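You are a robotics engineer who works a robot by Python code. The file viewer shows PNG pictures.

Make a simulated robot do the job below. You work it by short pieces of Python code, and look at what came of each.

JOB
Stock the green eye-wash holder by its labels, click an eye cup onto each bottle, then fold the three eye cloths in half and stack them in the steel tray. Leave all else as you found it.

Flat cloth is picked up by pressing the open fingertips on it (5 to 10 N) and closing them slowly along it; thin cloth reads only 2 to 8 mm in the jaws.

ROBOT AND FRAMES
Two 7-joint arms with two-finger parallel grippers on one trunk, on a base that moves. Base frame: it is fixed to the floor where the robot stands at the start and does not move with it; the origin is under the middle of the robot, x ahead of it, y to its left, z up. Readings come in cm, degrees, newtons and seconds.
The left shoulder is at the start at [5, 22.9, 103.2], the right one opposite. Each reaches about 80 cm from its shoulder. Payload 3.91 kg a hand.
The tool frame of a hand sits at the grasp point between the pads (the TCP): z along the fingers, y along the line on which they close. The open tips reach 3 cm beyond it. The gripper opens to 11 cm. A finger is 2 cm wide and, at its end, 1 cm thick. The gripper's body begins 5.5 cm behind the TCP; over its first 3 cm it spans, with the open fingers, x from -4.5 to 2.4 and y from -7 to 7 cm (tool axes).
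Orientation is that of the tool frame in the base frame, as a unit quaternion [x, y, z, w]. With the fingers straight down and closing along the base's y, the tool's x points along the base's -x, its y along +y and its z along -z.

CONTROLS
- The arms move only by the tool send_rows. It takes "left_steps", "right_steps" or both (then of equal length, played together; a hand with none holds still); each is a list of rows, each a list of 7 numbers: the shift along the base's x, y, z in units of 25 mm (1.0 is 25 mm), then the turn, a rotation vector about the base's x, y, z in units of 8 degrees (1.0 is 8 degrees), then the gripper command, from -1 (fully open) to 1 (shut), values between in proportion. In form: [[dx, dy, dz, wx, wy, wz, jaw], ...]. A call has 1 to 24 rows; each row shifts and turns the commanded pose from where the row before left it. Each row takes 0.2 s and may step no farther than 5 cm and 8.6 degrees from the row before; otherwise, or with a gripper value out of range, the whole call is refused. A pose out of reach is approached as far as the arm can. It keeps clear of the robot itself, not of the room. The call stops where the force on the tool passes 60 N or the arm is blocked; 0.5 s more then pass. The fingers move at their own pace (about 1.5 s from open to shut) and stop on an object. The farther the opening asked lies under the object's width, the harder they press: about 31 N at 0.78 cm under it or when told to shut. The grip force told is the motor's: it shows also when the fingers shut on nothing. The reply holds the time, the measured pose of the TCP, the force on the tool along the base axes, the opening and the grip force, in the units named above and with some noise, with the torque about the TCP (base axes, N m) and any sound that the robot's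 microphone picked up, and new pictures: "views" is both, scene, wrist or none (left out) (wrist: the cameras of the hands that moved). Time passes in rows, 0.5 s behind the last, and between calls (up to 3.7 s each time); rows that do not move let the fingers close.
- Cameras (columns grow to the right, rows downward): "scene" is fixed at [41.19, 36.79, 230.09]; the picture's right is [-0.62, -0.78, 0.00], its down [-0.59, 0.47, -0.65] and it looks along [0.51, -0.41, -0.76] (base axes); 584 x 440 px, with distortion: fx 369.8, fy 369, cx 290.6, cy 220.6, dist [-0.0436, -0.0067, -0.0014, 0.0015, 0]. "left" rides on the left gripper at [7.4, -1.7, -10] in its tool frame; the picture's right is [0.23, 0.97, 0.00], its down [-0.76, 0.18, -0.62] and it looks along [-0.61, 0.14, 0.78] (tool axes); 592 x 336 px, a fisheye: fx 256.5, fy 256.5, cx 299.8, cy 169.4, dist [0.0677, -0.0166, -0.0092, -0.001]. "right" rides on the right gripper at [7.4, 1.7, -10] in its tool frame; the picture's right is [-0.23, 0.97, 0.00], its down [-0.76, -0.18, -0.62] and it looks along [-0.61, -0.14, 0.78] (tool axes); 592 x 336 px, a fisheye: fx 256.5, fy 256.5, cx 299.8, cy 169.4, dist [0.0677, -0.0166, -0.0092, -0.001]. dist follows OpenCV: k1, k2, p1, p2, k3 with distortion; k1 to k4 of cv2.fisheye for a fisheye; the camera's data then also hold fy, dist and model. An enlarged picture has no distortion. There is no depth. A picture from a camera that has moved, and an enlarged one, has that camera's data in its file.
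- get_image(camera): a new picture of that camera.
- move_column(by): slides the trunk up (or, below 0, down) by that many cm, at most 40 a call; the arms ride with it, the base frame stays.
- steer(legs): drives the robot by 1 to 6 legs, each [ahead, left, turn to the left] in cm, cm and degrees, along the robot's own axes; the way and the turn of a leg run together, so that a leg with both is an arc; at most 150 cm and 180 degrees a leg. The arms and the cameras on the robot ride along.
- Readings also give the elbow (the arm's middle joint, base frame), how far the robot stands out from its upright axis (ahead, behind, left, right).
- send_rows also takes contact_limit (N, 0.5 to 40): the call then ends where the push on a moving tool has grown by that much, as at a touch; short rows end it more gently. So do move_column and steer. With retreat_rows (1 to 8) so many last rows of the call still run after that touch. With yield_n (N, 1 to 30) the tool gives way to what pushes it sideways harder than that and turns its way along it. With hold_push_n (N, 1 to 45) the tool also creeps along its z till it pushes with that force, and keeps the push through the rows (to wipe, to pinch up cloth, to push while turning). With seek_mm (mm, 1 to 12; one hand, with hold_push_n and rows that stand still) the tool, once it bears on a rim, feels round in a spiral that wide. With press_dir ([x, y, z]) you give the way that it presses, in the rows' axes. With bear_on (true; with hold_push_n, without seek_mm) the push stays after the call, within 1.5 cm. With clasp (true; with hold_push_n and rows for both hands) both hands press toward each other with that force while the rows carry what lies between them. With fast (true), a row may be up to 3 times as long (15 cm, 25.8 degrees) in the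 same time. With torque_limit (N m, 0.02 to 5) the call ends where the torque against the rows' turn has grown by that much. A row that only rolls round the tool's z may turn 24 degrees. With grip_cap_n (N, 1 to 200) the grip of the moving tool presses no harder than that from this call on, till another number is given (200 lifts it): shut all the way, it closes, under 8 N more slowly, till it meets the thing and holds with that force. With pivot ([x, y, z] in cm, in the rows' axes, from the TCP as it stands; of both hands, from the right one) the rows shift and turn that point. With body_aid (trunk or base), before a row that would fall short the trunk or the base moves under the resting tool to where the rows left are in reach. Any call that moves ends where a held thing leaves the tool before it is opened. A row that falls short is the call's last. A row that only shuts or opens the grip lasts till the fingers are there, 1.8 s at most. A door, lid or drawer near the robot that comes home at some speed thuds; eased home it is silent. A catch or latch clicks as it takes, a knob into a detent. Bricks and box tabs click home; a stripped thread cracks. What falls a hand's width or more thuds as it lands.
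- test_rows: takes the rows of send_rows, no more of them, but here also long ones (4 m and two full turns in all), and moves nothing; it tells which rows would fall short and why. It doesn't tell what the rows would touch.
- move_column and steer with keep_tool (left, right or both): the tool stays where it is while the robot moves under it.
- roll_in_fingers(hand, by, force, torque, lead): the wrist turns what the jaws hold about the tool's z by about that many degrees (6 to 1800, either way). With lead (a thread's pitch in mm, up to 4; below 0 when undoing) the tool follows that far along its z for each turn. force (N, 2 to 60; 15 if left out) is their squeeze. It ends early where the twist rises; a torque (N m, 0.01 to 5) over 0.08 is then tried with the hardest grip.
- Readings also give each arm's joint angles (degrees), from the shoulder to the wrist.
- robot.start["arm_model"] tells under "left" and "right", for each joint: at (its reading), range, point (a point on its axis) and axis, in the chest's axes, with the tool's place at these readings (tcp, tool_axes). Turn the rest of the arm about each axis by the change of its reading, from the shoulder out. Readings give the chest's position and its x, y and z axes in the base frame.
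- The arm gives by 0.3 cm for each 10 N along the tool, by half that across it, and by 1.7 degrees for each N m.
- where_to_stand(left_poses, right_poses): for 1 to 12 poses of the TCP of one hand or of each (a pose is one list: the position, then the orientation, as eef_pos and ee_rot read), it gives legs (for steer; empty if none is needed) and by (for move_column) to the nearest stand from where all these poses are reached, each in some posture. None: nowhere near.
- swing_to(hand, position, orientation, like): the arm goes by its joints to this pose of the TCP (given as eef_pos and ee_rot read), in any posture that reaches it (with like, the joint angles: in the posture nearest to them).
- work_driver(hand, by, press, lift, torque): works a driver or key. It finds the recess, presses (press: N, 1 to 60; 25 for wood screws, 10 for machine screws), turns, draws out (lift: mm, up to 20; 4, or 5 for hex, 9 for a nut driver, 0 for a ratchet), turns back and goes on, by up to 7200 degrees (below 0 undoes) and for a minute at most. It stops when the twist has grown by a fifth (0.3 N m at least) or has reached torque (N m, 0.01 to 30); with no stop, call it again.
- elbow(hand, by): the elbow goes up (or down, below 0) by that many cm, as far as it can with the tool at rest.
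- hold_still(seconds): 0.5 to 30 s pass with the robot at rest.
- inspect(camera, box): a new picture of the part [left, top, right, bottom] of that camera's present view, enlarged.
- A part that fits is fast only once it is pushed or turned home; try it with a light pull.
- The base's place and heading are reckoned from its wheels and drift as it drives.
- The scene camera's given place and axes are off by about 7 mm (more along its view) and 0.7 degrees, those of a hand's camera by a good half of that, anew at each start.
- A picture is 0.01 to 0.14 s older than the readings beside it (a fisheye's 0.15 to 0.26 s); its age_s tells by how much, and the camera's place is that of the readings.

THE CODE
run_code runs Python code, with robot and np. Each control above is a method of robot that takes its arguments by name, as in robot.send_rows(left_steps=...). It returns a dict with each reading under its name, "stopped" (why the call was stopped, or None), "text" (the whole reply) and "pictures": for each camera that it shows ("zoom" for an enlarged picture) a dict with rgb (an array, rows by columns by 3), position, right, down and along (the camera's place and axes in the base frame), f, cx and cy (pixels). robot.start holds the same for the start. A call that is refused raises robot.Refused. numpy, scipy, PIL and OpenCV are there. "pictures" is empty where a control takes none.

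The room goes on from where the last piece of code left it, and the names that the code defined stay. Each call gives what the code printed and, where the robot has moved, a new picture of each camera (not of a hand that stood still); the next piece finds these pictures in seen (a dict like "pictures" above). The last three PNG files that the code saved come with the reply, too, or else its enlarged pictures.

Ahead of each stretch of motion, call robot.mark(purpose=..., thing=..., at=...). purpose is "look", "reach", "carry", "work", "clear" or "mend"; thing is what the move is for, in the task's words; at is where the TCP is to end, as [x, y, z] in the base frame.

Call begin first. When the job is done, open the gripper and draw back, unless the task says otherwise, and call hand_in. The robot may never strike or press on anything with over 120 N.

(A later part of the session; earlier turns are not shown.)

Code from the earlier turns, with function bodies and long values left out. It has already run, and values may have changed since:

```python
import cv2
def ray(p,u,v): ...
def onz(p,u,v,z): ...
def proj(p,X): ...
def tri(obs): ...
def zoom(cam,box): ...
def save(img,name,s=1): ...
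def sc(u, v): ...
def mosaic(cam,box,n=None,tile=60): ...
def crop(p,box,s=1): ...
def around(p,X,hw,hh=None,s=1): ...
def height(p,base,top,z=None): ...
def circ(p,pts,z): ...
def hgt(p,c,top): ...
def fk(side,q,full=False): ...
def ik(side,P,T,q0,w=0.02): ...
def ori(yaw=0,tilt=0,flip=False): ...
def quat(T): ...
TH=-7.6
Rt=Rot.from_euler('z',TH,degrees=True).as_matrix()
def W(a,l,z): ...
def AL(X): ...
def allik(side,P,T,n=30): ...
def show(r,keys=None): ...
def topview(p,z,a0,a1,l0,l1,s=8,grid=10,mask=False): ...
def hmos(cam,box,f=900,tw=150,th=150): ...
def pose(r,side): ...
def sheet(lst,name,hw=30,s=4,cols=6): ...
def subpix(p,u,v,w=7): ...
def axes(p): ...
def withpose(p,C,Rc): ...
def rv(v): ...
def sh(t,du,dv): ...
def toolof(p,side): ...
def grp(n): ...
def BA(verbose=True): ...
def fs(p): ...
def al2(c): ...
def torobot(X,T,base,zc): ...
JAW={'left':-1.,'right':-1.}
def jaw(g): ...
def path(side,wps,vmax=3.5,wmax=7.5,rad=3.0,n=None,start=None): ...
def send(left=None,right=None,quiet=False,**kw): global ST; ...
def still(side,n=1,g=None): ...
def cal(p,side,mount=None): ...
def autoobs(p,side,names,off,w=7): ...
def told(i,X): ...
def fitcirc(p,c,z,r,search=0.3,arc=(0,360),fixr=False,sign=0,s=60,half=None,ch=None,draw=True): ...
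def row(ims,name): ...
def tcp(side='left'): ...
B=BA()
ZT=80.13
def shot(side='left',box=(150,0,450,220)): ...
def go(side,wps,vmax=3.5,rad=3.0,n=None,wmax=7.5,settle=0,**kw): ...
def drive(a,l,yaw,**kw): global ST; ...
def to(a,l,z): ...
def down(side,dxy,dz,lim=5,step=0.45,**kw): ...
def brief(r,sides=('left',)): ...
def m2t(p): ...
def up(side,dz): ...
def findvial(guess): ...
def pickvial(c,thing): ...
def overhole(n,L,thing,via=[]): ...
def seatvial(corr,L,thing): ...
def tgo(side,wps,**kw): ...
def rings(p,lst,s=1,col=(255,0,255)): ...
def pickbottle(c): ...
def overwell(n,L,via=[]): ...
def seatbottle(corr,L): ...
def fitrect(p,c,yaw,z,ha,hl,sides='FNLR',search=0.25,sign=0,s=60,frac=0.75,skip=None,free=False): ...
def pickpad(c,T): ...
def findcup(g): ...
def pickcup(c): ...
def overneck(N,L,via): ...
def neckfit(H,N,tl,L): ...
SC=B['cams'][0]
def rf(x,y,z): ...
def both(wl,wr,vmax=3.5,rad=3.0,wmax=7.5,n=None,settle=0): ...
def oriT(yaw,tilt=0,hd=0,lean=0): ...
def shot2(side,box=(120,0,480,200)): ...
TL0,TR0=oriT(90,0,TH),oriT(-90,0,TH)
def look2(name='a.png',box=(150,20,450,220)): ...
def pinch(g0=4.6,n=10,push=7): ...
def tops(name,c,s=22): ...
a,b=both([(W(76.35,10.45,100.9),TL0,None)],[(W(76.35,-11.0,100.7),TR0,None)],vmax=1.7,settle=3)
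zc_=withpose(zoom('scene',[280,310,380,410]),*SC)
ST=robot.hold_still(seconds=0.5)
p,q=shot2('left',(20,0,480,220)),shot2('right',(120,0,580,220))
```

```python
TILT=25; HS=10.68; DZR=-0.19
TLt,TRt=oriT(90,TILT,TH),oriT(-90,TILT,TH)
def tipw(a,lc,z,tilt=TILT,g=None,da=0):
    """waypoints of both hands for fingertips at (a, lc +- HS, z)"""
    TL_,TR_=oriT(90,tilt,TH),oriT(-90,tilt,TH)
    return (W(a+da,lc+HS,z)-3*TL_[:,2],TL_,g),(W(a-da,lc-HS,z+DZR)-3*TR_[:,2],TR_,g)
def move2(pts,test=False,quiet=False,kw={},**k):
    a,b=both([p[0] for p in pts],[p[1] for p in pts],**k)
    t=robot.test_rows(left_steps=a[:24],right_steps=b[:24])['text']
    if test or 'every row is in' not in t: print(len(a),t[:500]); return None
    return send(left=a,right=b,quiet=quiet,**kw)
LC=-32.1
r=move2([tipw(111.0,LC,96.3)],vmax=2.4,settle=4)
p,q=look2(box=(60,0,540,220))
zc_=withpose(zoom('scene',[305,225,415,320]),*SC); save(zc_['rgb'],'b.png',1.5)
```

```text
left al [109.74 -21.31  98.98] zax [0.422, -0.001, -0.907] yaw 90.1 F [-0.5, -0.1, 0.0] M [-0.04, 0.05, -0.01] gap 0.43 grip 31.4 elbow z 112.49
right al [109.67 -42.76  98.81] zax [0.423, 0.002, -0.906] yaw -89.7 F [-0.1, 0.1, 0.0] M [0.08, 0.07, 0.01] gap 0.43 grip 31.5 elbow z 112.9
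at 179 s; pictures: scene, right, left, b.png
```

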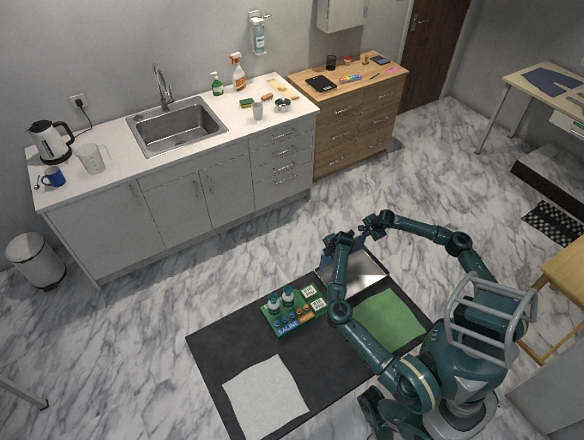

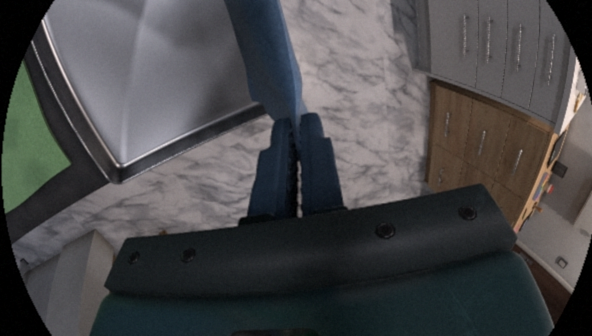

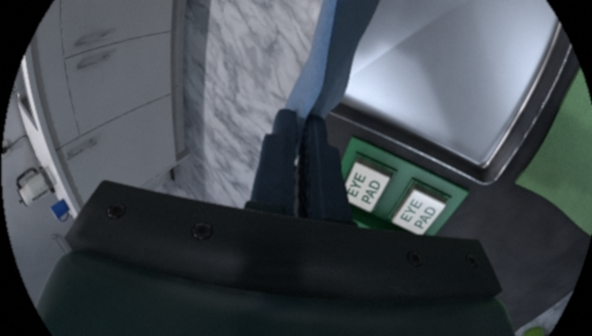

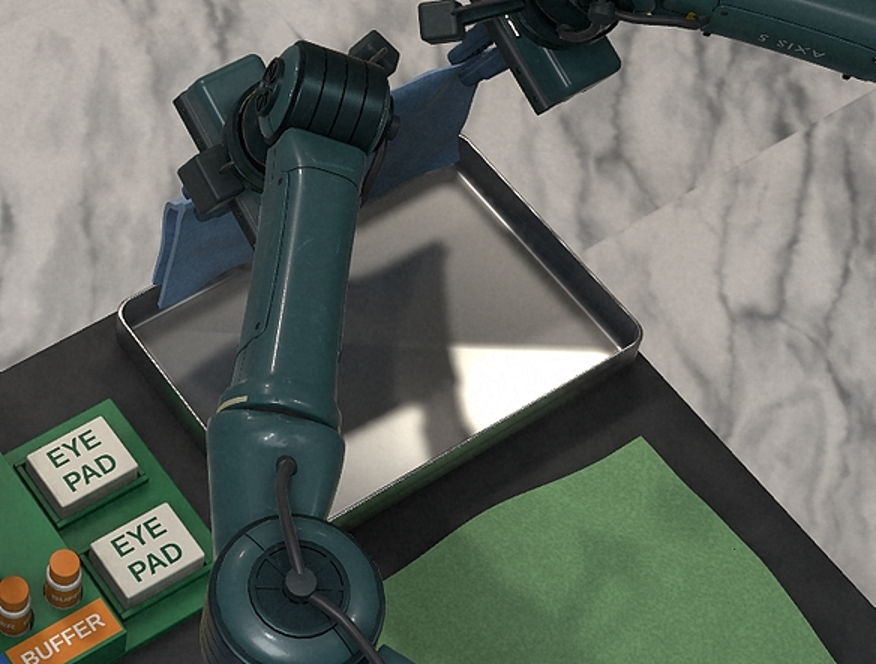

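```python
def onl(p,u,v,l):
    o,d=ray(p,u,v); o,d=AL(o),AL(d); return o+d*(l-o[1])/d[1]
for uv in ((160,308),(153,282),(165,205)): print([onl(zc_,uv[0]/1.5,uv[1]/1.5,l).round(1).tolist() for l in (-18.5,-19,-19.5)], onz(zc_,uv[0]/1.5,uv[1]/1.5,85.3)@Rt)
print(onz(zc_,460/1.5,160/1.5,85.3)@Rt)
row([crop(p,[600,0,1200,560])['rgb'],crop(q,[480,0,1080,560])['rgb']],'a.png')
row([topview(p,85.3,100,118,-32,-14,s=30,grid=2),topview(q,85.1,100,118,-50,-32,s=30,grid=2)],'b.png')
row([topview(p,ZT+3.2,88,118,-36,-14,s=25,grid=2),topview(q,ZT+3.0,88,118,-50,-28,s=25,grid=2)],'c.png')
```

```text
[[110.1, -18.5, 86.2], [110.7, -19.0, 85.0], [111.3, -19.5, 83.8]] [110.57 -18.87  85.3 ]
[[111.1, -18.5, 88.0], [111.7, -19.0, 86.8], [112.4, -19.5, 85.6]] [112.55 -19.64  85.3 ]
[[110.7, -18.5, 97.2], [111.3, -19.0, 96.1], [111.9, -19.5, 95.0]] [117.42 -23.93  85.3 ]
[109.89 -43.85  85.3 ]
at 179 s; pictures: a.png, b.png, c.png
```

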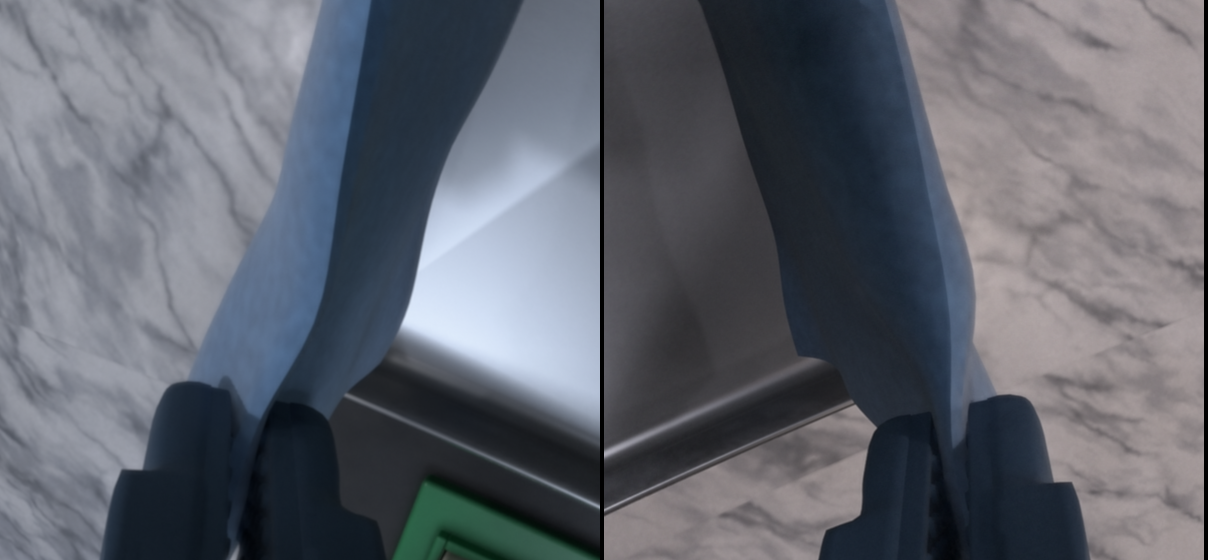

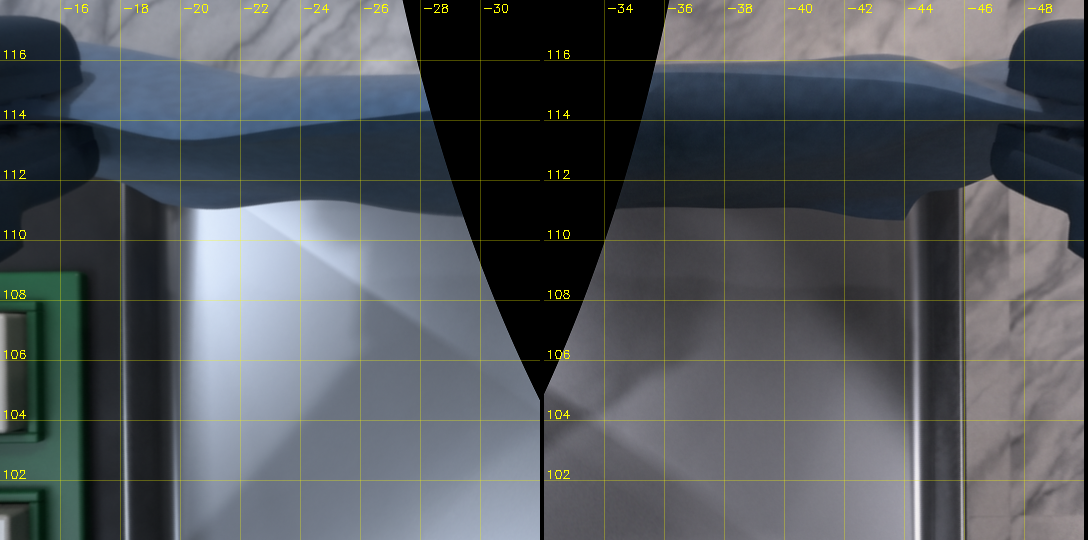

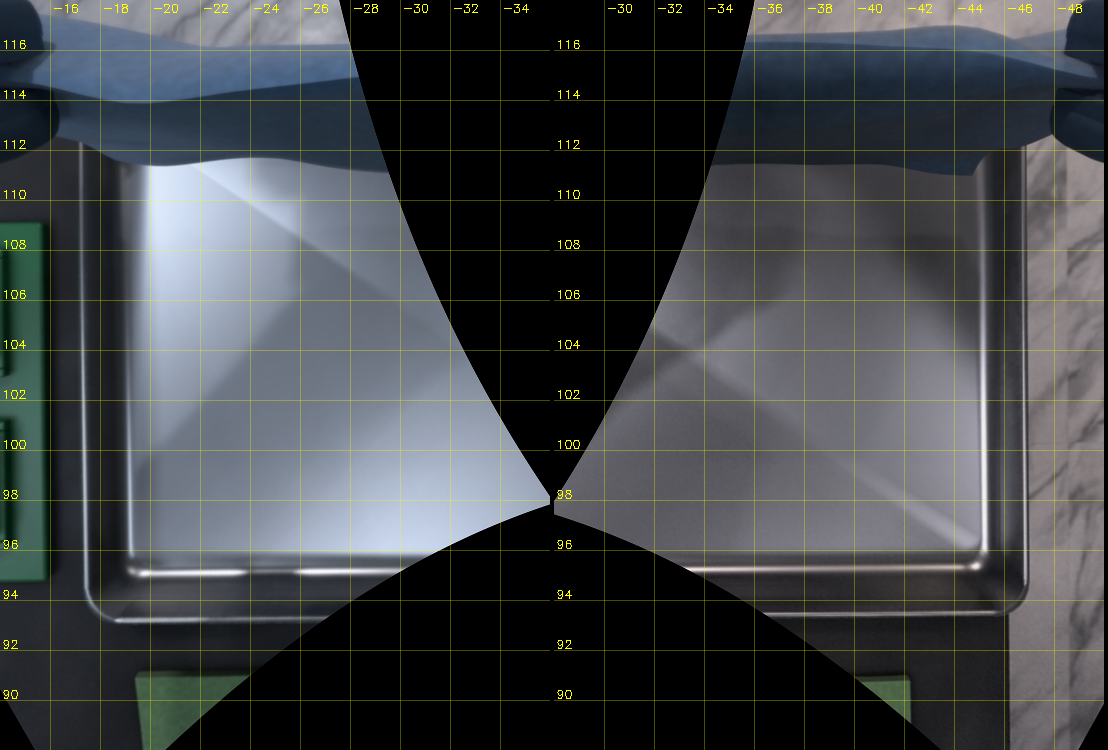

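```python
LC=-32.25
robot.mark(purpose='carry',thing='blue eye cloth',at=tipw(99.3,LC,81.9)[0][0].tolist())
r=move2([tipw(a,LC,z) for a,z in ((110.8,92.3),(109.4,91.0),(107.4,89.8),(105,87.7))],vmax=1.0,rad=1,settle=1)
p,q=look2(box=(100,0,500,200))
zc_=withpose(zoom('scene',[305,225,415,320]),*SC); save(zc_['rgb'],'b.png',1.5)
```

```text
left al [103.78 -21.56  90.4 ] zax [0.418, -0.003, -0.908] yaw 89.8 F [-0.3, -0.2, 0.1] M [-0.04, 0.08, -0.01] gap 0.43 grip 31.2 elbow z 108.41
right al [103.71 -42.98  90.29] zax [0.419, 0.004, -0.908] yaw -90.1 F [0.2, 0.4, -0.1] M [0.04, 0.09, 0.0] gap 0.43 grip 31.1 elbow z 109.22
at 188 s; pictures: scene, right, left, b.png
```

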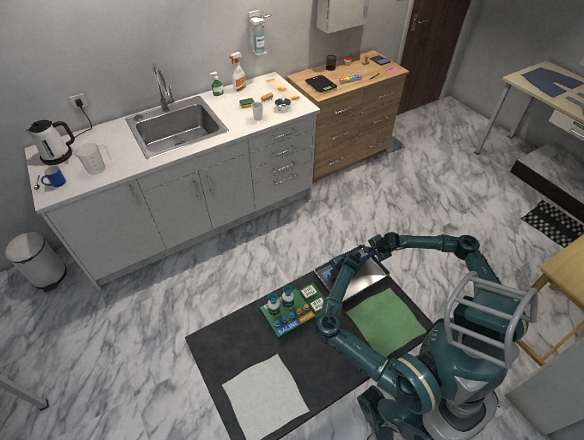

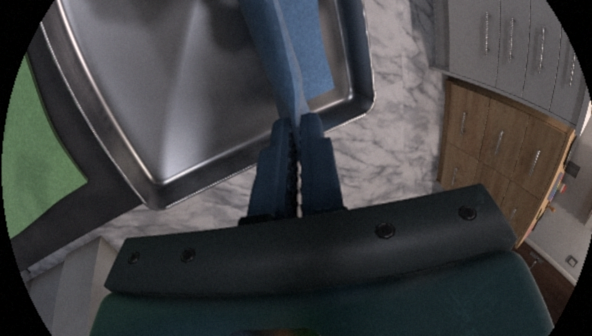

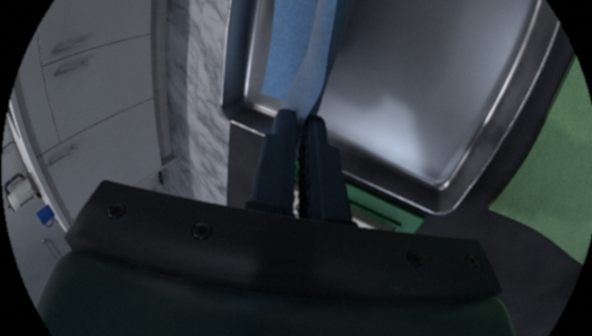

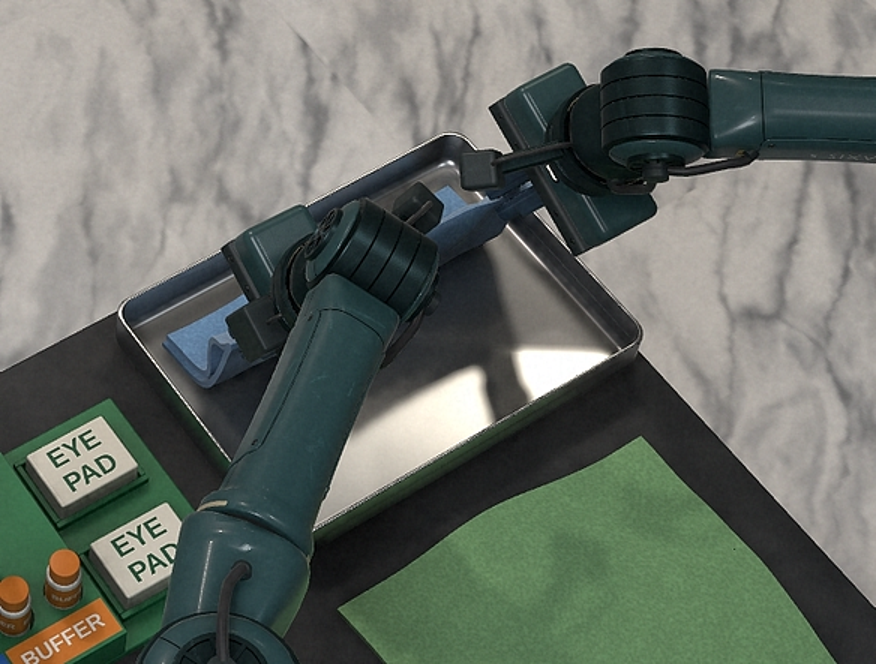

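```python
row([topview(p,81.0,100,116,-30,-15,s=35,grid=1),topview(q,80.85,100,116,-49,-34,s=35,grid=1)],'a.png')
z_=withpose(zoom('scene',[315,258,345,282]),*SC); save(z_['rgb'],'b.png',1.3)
```

```text
at 192 s; pictures: a.png, b.png
```

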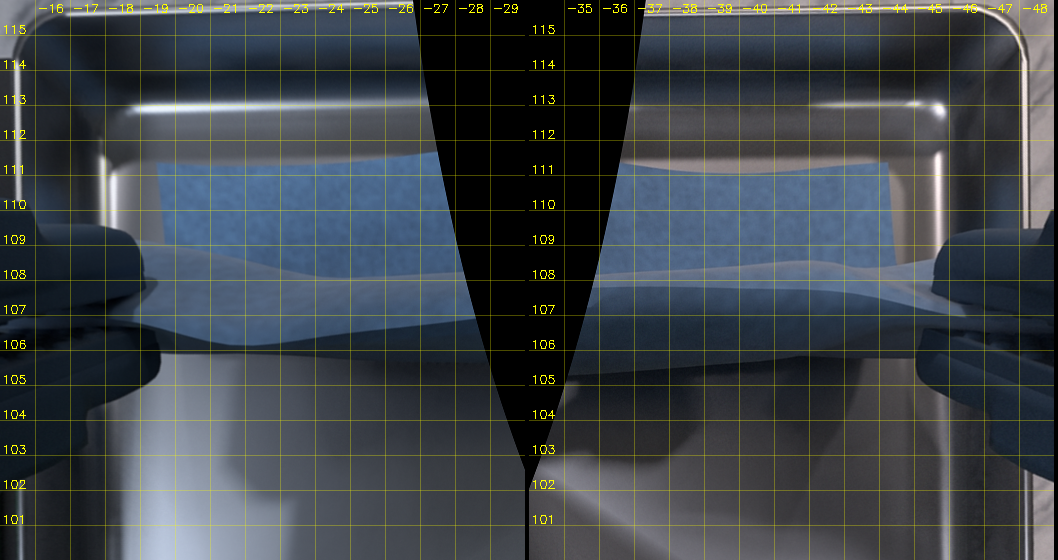

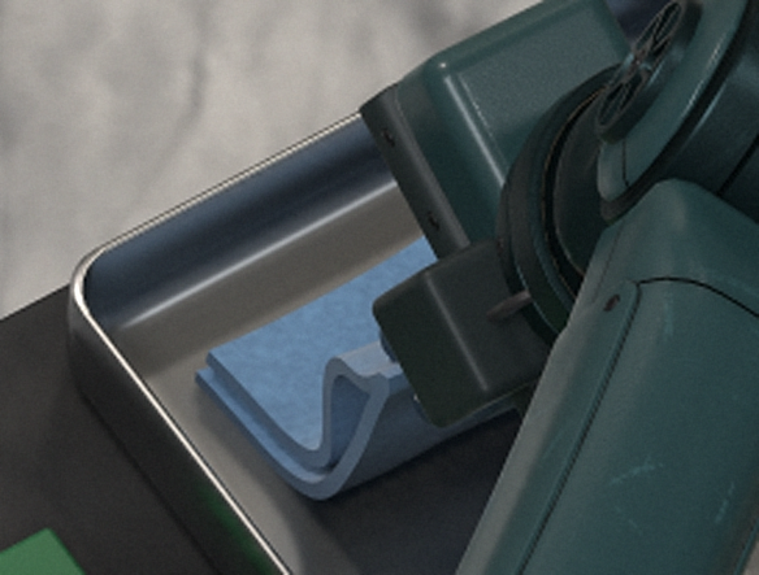

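```python
r=move2([tipw(a,LC,z) for a,z in ((102.7,85.2),(100.9,83.1),(99.7,82.0))],vmax=1.0,rad=1)
robot.mark(purpose='clear',thing='blue eye cloth',at=tipw(97,LC,88)[0][0].tolist())
send(left=still('left',1,2.2),right=still('right',1,2.2))
z_=withpose(zoom('scene',[315,258,355,290]),*SC); save(z_['rgb'],'b.png',1.3)
p,q=look2(box=(100,0,500,200))
```

```text
left al [ 98.43 -21.59  84.71] zax [0.426, 0.004, -0.905] yaw 90.2 F [-0.3, -0.2, 0.0] M [-0.02, 0.05, -0.01] gap 0.43 grip 31.3 elbow z 105.82
right al [ 98.53 -42.88  84.54] zax [0.427, 0.0, -0.904] yaw -89.8 F [0.4, 0.3, 0.1] M [0.04, 0.1, -0.01] gap 0.43 grip 31.0 elbow z 106.71
left al [ 98.42 -21.59  84.71] zax [0.426, 0.004, -0.905] yaw 90.2 F [-0.3, 0.1, -0.1] M [-0.01, -0.03, -0.01] gap 2.23 grip 0.2 elbow z 105.7
right al [ 98.55 -42.88  84.53] zax [0.424, -0.007, -0.906] yaw -89.9 F [0.2, 0.0, 0.2] M [0.02, 0.03, -0.02] gap 2.23 grip 0.1 elbow z 106.71
at 196 s; pictures: scene, right, left, b.png
```

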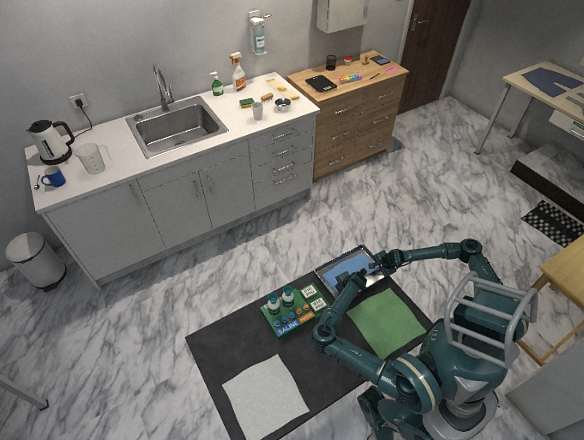

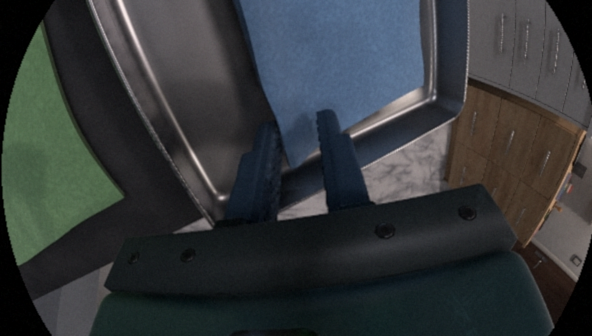

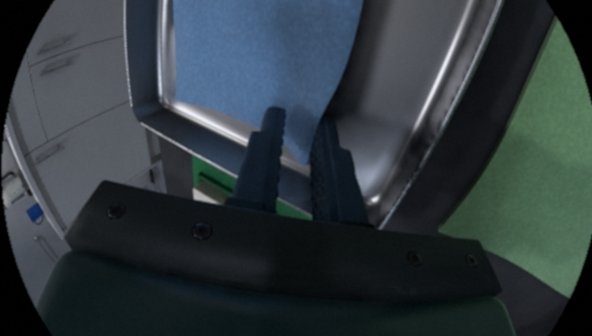

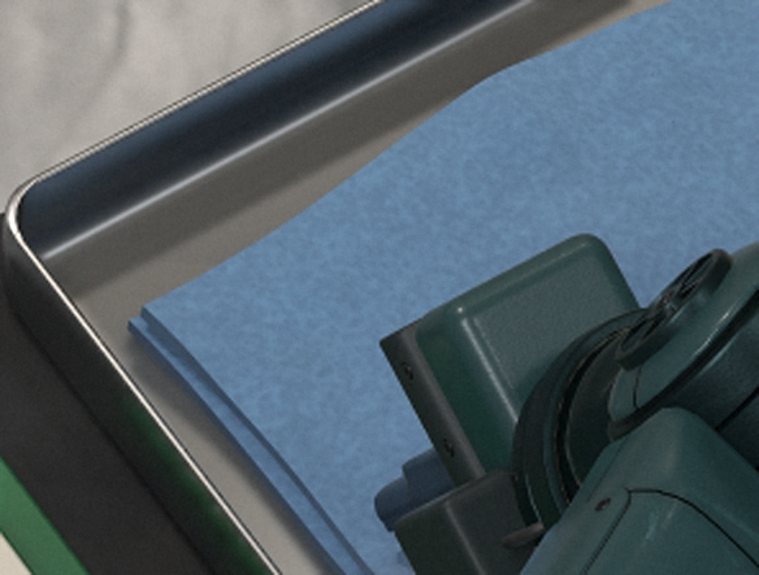

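```python
robot.mark(purpose='reach',thing='green eye cloth',at=tipw(76.4,-30.9,80.4,0)[0][0].tolist())
r=move2([tipw(97.6,LC,85.0),tipw(93,LC,89.5,20),tipw(76.4,-30.9,89.5,0,4.6)],vmax=2.6,rad=2,settle=2)
p,q=tops('a.png',(76,-31))
z_=withpose(zoom('scene',[310,240,395,310]),*SC); save(z_['rgb'],'b.png',1.7)
```

```text
left al [ 76.41 -20.23  92.46] zax [0.001, 0.002, -1.0] yaw 89.7 F [0.2, 0.0, 0.0] M [0.01, 0.03, 0.0] gap 4.63 grip 0.0 elbow z 109.4
right al [ 76.39 -41.58  92.29] zax [0.001, 0.002, -1.0] yaw -90.3 F [0.4, -0.4, 0.1] M [0.07, 0.05, 0.0] gap 4.63 grip 0.2 elbow z 110.3
at 199 s; pictures: scene, right, left, a.png, b.png
```

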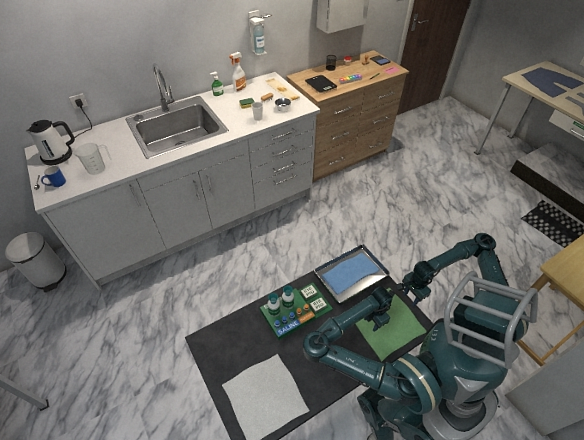

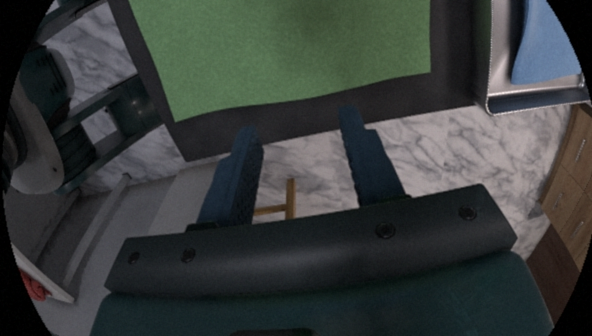

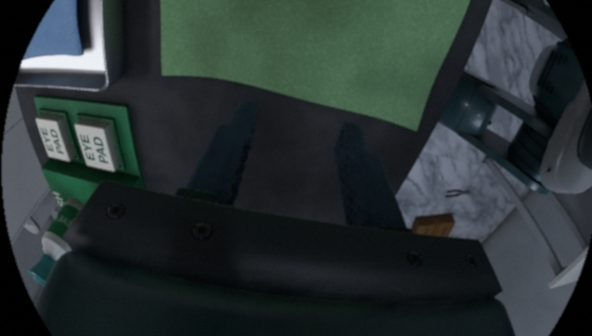

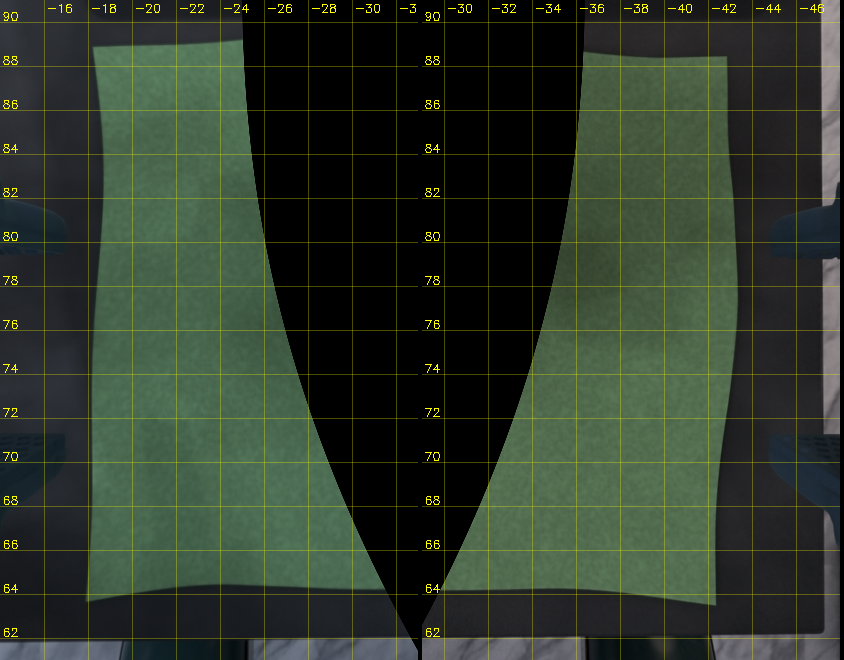

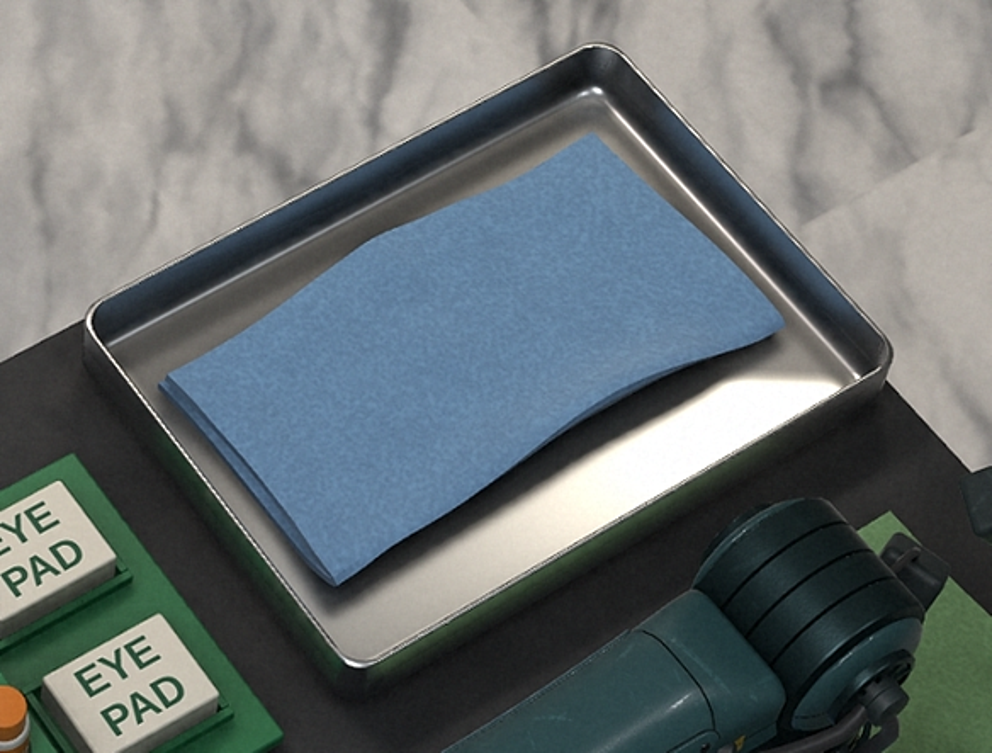

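```python
def grab(al_,ar_,lc,thing):
    PL,PR=W(al_,lc+10.7,ZT+3.75),W(ar_,lc-10.7,ZT+3.6)
    robot.mark(purpose='reach',thing=thing,at=(PL-[0,0,.5]).tolist())
    a,b=both([(PL,TL0,4.6)],[(PR,TR0,4.6)],vmax=2.4); send(left=a,right=b,quiet=True)
    r=send(left=still('left',6),right=still('right',6),hold_push_n=7)
    assert r['left_ft_force'][2]>4 and r['right_ft_force'][2]>4
    robot.mark(purpose='work',thing=thing,at=pose(ST,'left')[0].tolist())
    return pinch()
r=grab(76.48,76.08,-30.77,'green eye cloth')
p,q=tops('a.png',(76,-31))
save(topview(z_,B['zt']+1.0,90,116,-50,-14,s=25,grid=2),'b.png')
```

```text
left al [ 76.41 -20.05  83.35] zax [0.0, -0.003, -1.0] yaw 90.3 F [-0.3, 1.6, 7.5] M [0.06, 0.07, 0.02] gap 4.63 grip 0.1 elbow z 104.49
right al [ 75.97 -41.55  83.2 ] zax [0.004, 0.005, -1.0] yaw -90.3 F [-0.3, -0.6, 6.9] M [-0.05, 0.02, -0.01] gap 4.63 grip 0.4 elbow z 105.81
left al [ 76.44 -20.07  83.34] zax [0.007, -0.004, -1.0] yaw 90.2 F [0.9, 0.0, 6.8] M [0.03, 0.02, 0.0] gap 0.61 grip 8.7 elbow z 104.49
right al [ 76.   -41.45  83.19] zax [0.001, 0.004, -1.0] yaw -89.7 F [-0.4, -1.1, 7.5] M [0.01, 0.04, 0.0] gap 0.67 grip 7.6 elbow z 105.71
at 211 s; pictures: scene, right, left, a.png, b.png
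```

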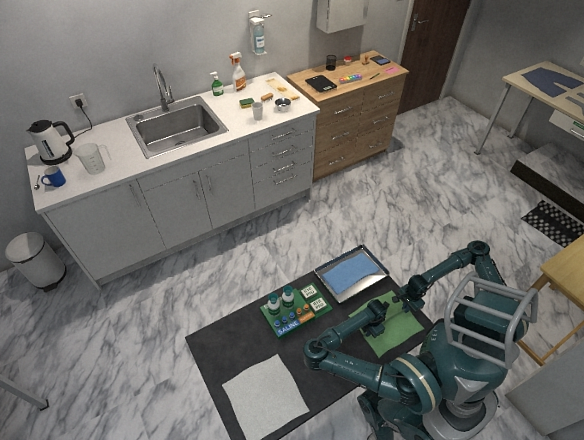

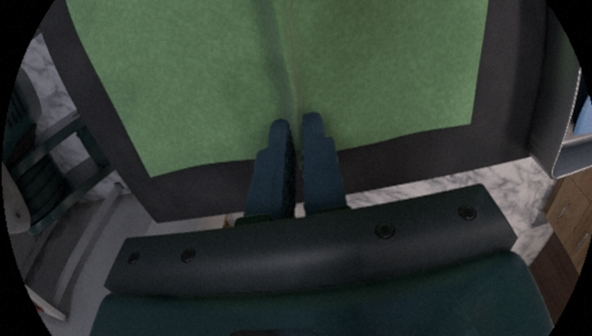

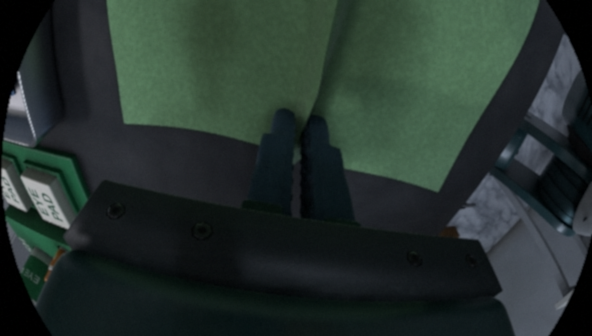

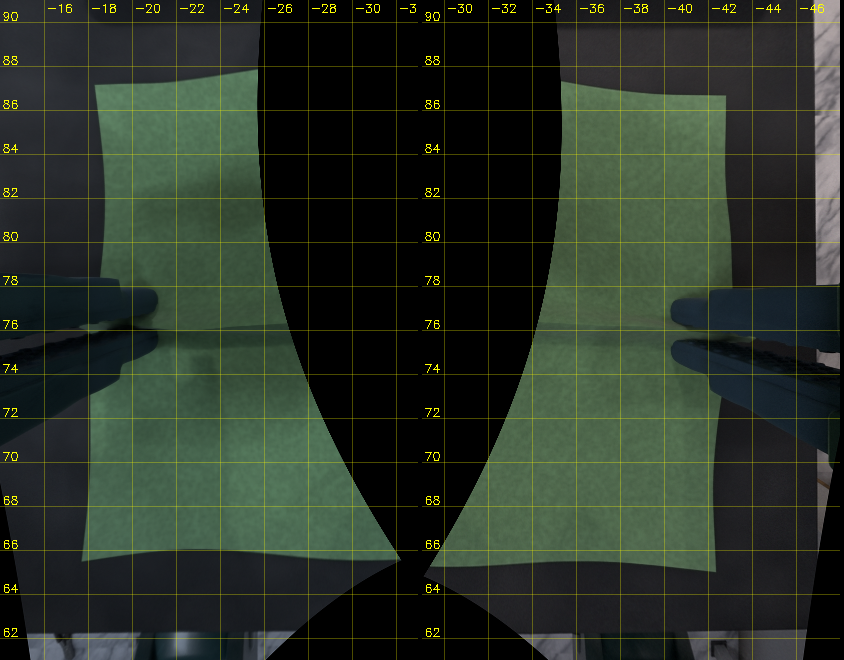

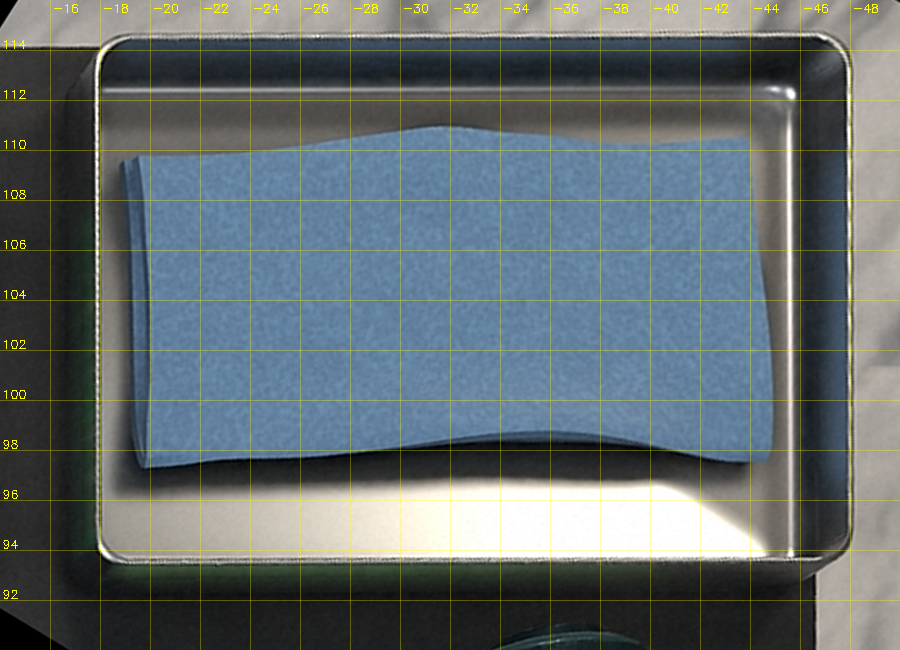

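```python
r=send(left=still('left',3),right=still('right',3)); print(JAW,r['time_s'])
```

```text
left al [ 76.44 -20.07  83.34] zax [0.007, -0.004, -1.0] yaw 90.2 F [1.0, 0.1, 6.8] M [0.02, 0.02, 0.0] gap 0.61 grip 8.9 elbow z 104.49
right al [ 76.   -41.45  83.2 ] zax [0.004, 0.002, -1.0] yaw -89.7 F [-0.6, -1.1, 7.1] M [-0.02, 0.02, 0.0] gap 0.67 grip 8.0 elbow z 105.71
{'left': 1.0, 'right': 1.0} 211.3
at 211 s; pictures: scene
```

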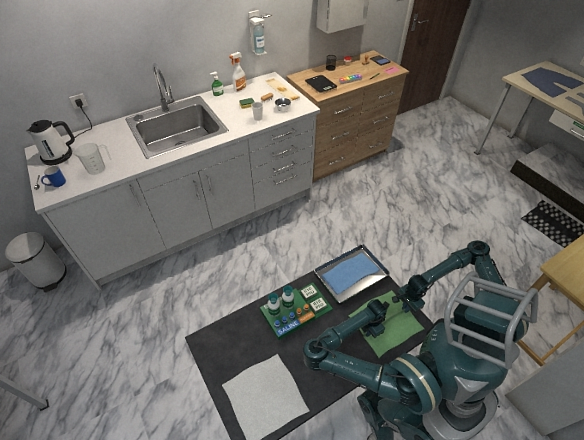

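```python
robot.mark(purpose='work',thing='green eye cloth',at=W(77,-20.3,100.2).tolist())
a,b=both([(W(76.3,-30.77+10.68,100.6),TL0,None)],[(W(76.3,-30.77-10.68,100.4),TR0,None)],vmax=1.8,settle=1)
send(left=a,right=b)
z_=withpose(zoom('scene',[350,260,440,350]),*SC); save(z_['rgb'],'b.png',1.5)
```

```text
left al [ 76.31 -20.11 100.34] zax [-0.01, 0.001, -1.0] yaw 90.1 F [0.0, -0.4, -0.5] M [-0.02, 0.03, -0.02] gap 0.43 grip 30.6 elbow z 112.92
right al [ 76.31 -41.42 100.21] zax [-0.007, -0.005, -1.0] yaw -89.9 F [0.1, 0.0, -0.2] M [0.08, 0.0, -0.01] gap 0.59 grip 5.0 elbow z 114.29
at 214 s; pictures: scene, right, left, b.png
```

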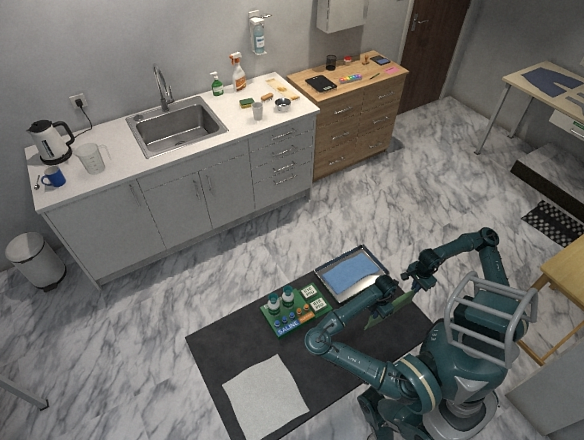

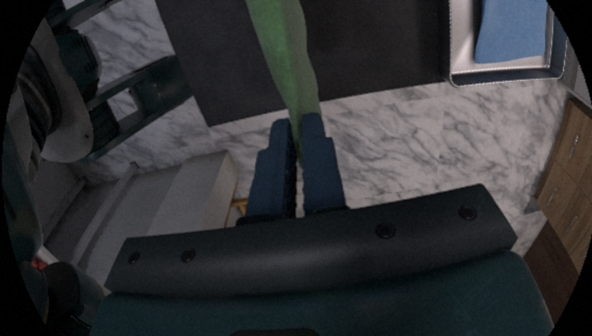

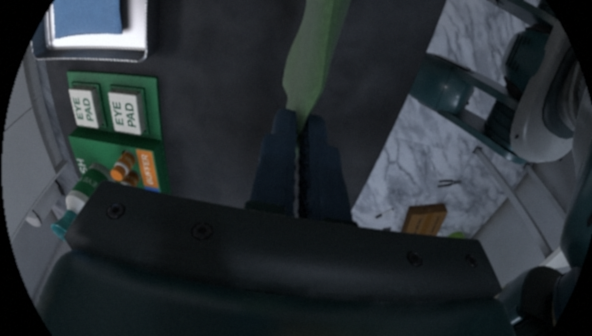

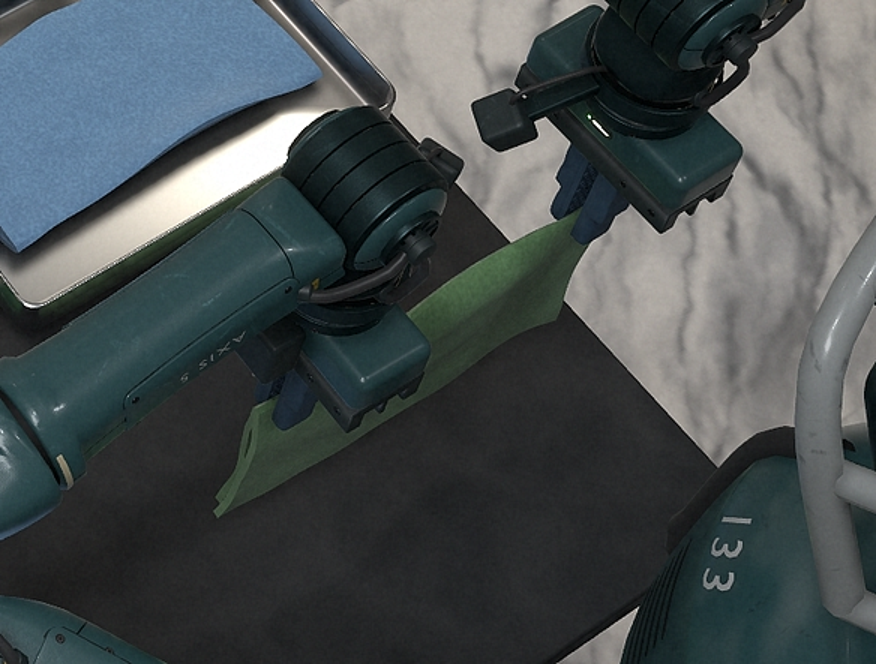

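```python
p,q=shot2('left',(20,0,170,90)),shot2('right',(430,0,580,100))
zs3=withpose(zoom('scene',[310,240,395,310]),*SC)
row([cv2.resize(x['rgb'],None,fx=1.6,fy=1.6,interpolation=cv2.INTER_CUBIC) for x in (p,q)],'a.png')
z4=withpose(zoom('scene',[320,268,350,298]),*SC); z5=withpose(zoom('scene',[355,250,385,280]),*SC); row([z4['rgb'],z5['rgb']],'b.png')
```

```text
at 216 s; pictures: a.png, b.png
```

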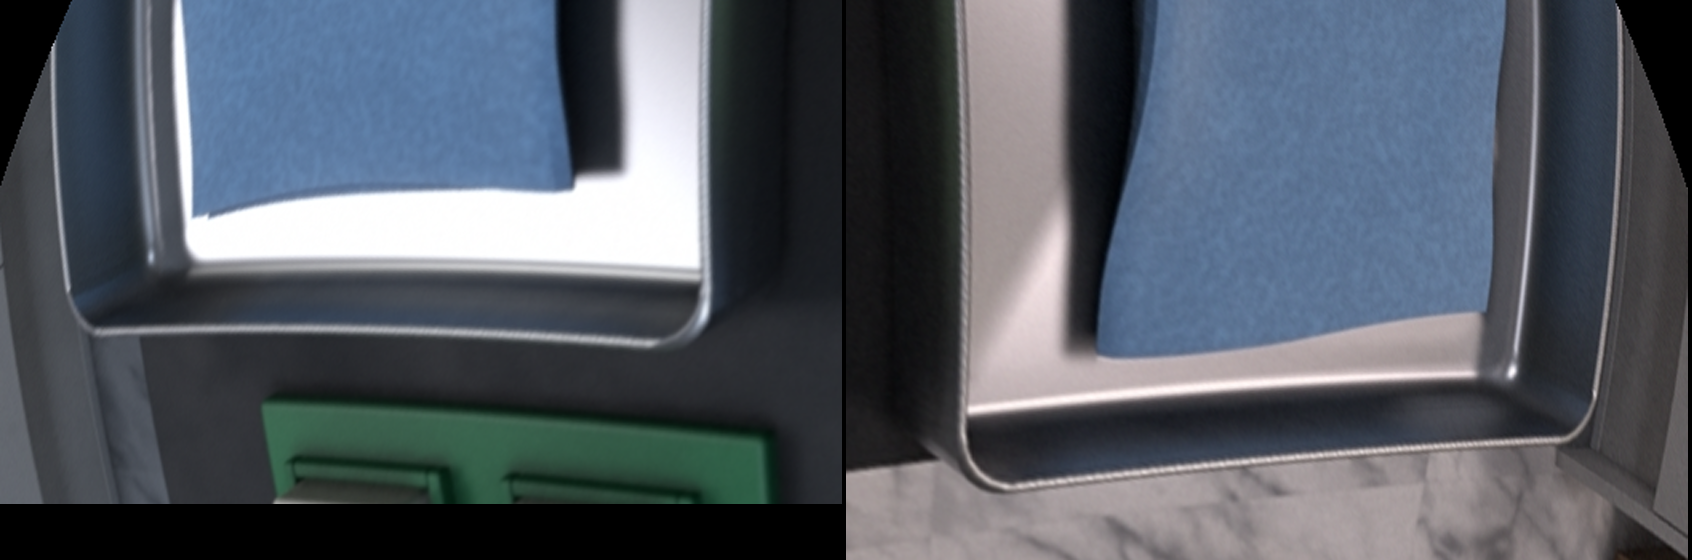

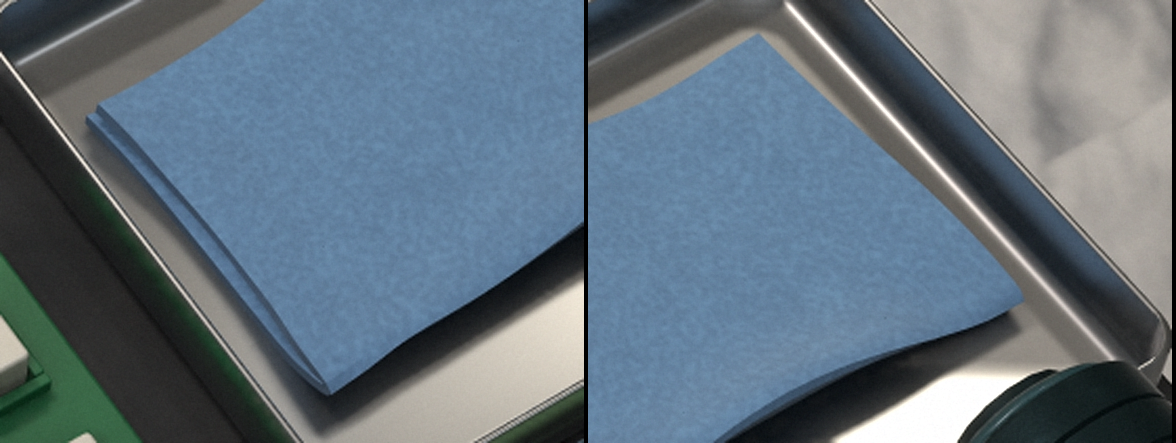

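```python
def laypath(dz0,dz1,da=0):
    base=((110.8,92.3),(109.4,91.0),(107.4,89.8),(105,87.7),(102.7,85.2),(100.9,83.1),(99.7,82.0))
    f=(0,0,0,0.15,0.5,0.9,1)
    return [(a+da,z+dz0+(dz1-dz0)*k) for (a,z),k in zip(base,f)]
LP=laypath(0.75,1.35,-0.15)
robot.mark(purpose='carry',thing='green eye cloth',at=tipw(LP[-1][0],LC,LP[-1][1])[0][0].tolist())
r=move2([tipw(110.8,LC,96.4)],vmax=2.4,settle=3)
r=move2([tipw(a,LC,z) for a,z in LP[:4]],vmax=1.0,rad=1)
z_=withpose(zoom('scene',[312,250,357,286]),*SC); save(z_['rgb'],'b.png',1.5)
p,q=shot2('left',(100,0,500,200)),shot2('right',(100,0,500,200))
row([topview(p,81.7,100,116,-30,-15,s=35,grid=1),topview(q,81.5,100,116,-49,-34,s=35,grid=1)],'a.png')
```

```text
left al [109.53 -21.54  98.98] zax [0.424, 0.005, -0.906] yaw 90.2 F [-0.6, 0.0, -0.1] M [-0.03, 0.04, -0.01] gap 0.43 grip 30.9 elbow z 112.18
right al [109.56 -42.96  98.81] zax [0.426, 0.003, -0.905] yaw -90.0 F [0.1, 0.0, -0.3] M [0.06, 0.0, 0.0] gap 0.58 grip 4.6 elbow z 112.58
left al [103.62 -21.57  91.28] zax [0.426, -0.0, -0.905] yaw 89.7 F [-0.2, -0.1, -0.1] M [-0.02, 0.07, -0.01] gap 0.43 grip 31.1 elbow z 108.51
right al [103.53 -42.93  91.09] zax [0.421, 0.0, -0.907] yaw -90.0 F [0.2, -0.4, -0.1] M [0.1, 0.01, 0.02] gap 0.58 grip 4.7 elbow z 109.3
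at 222 s; pictures: scene, right, left, b.png, a.png
```

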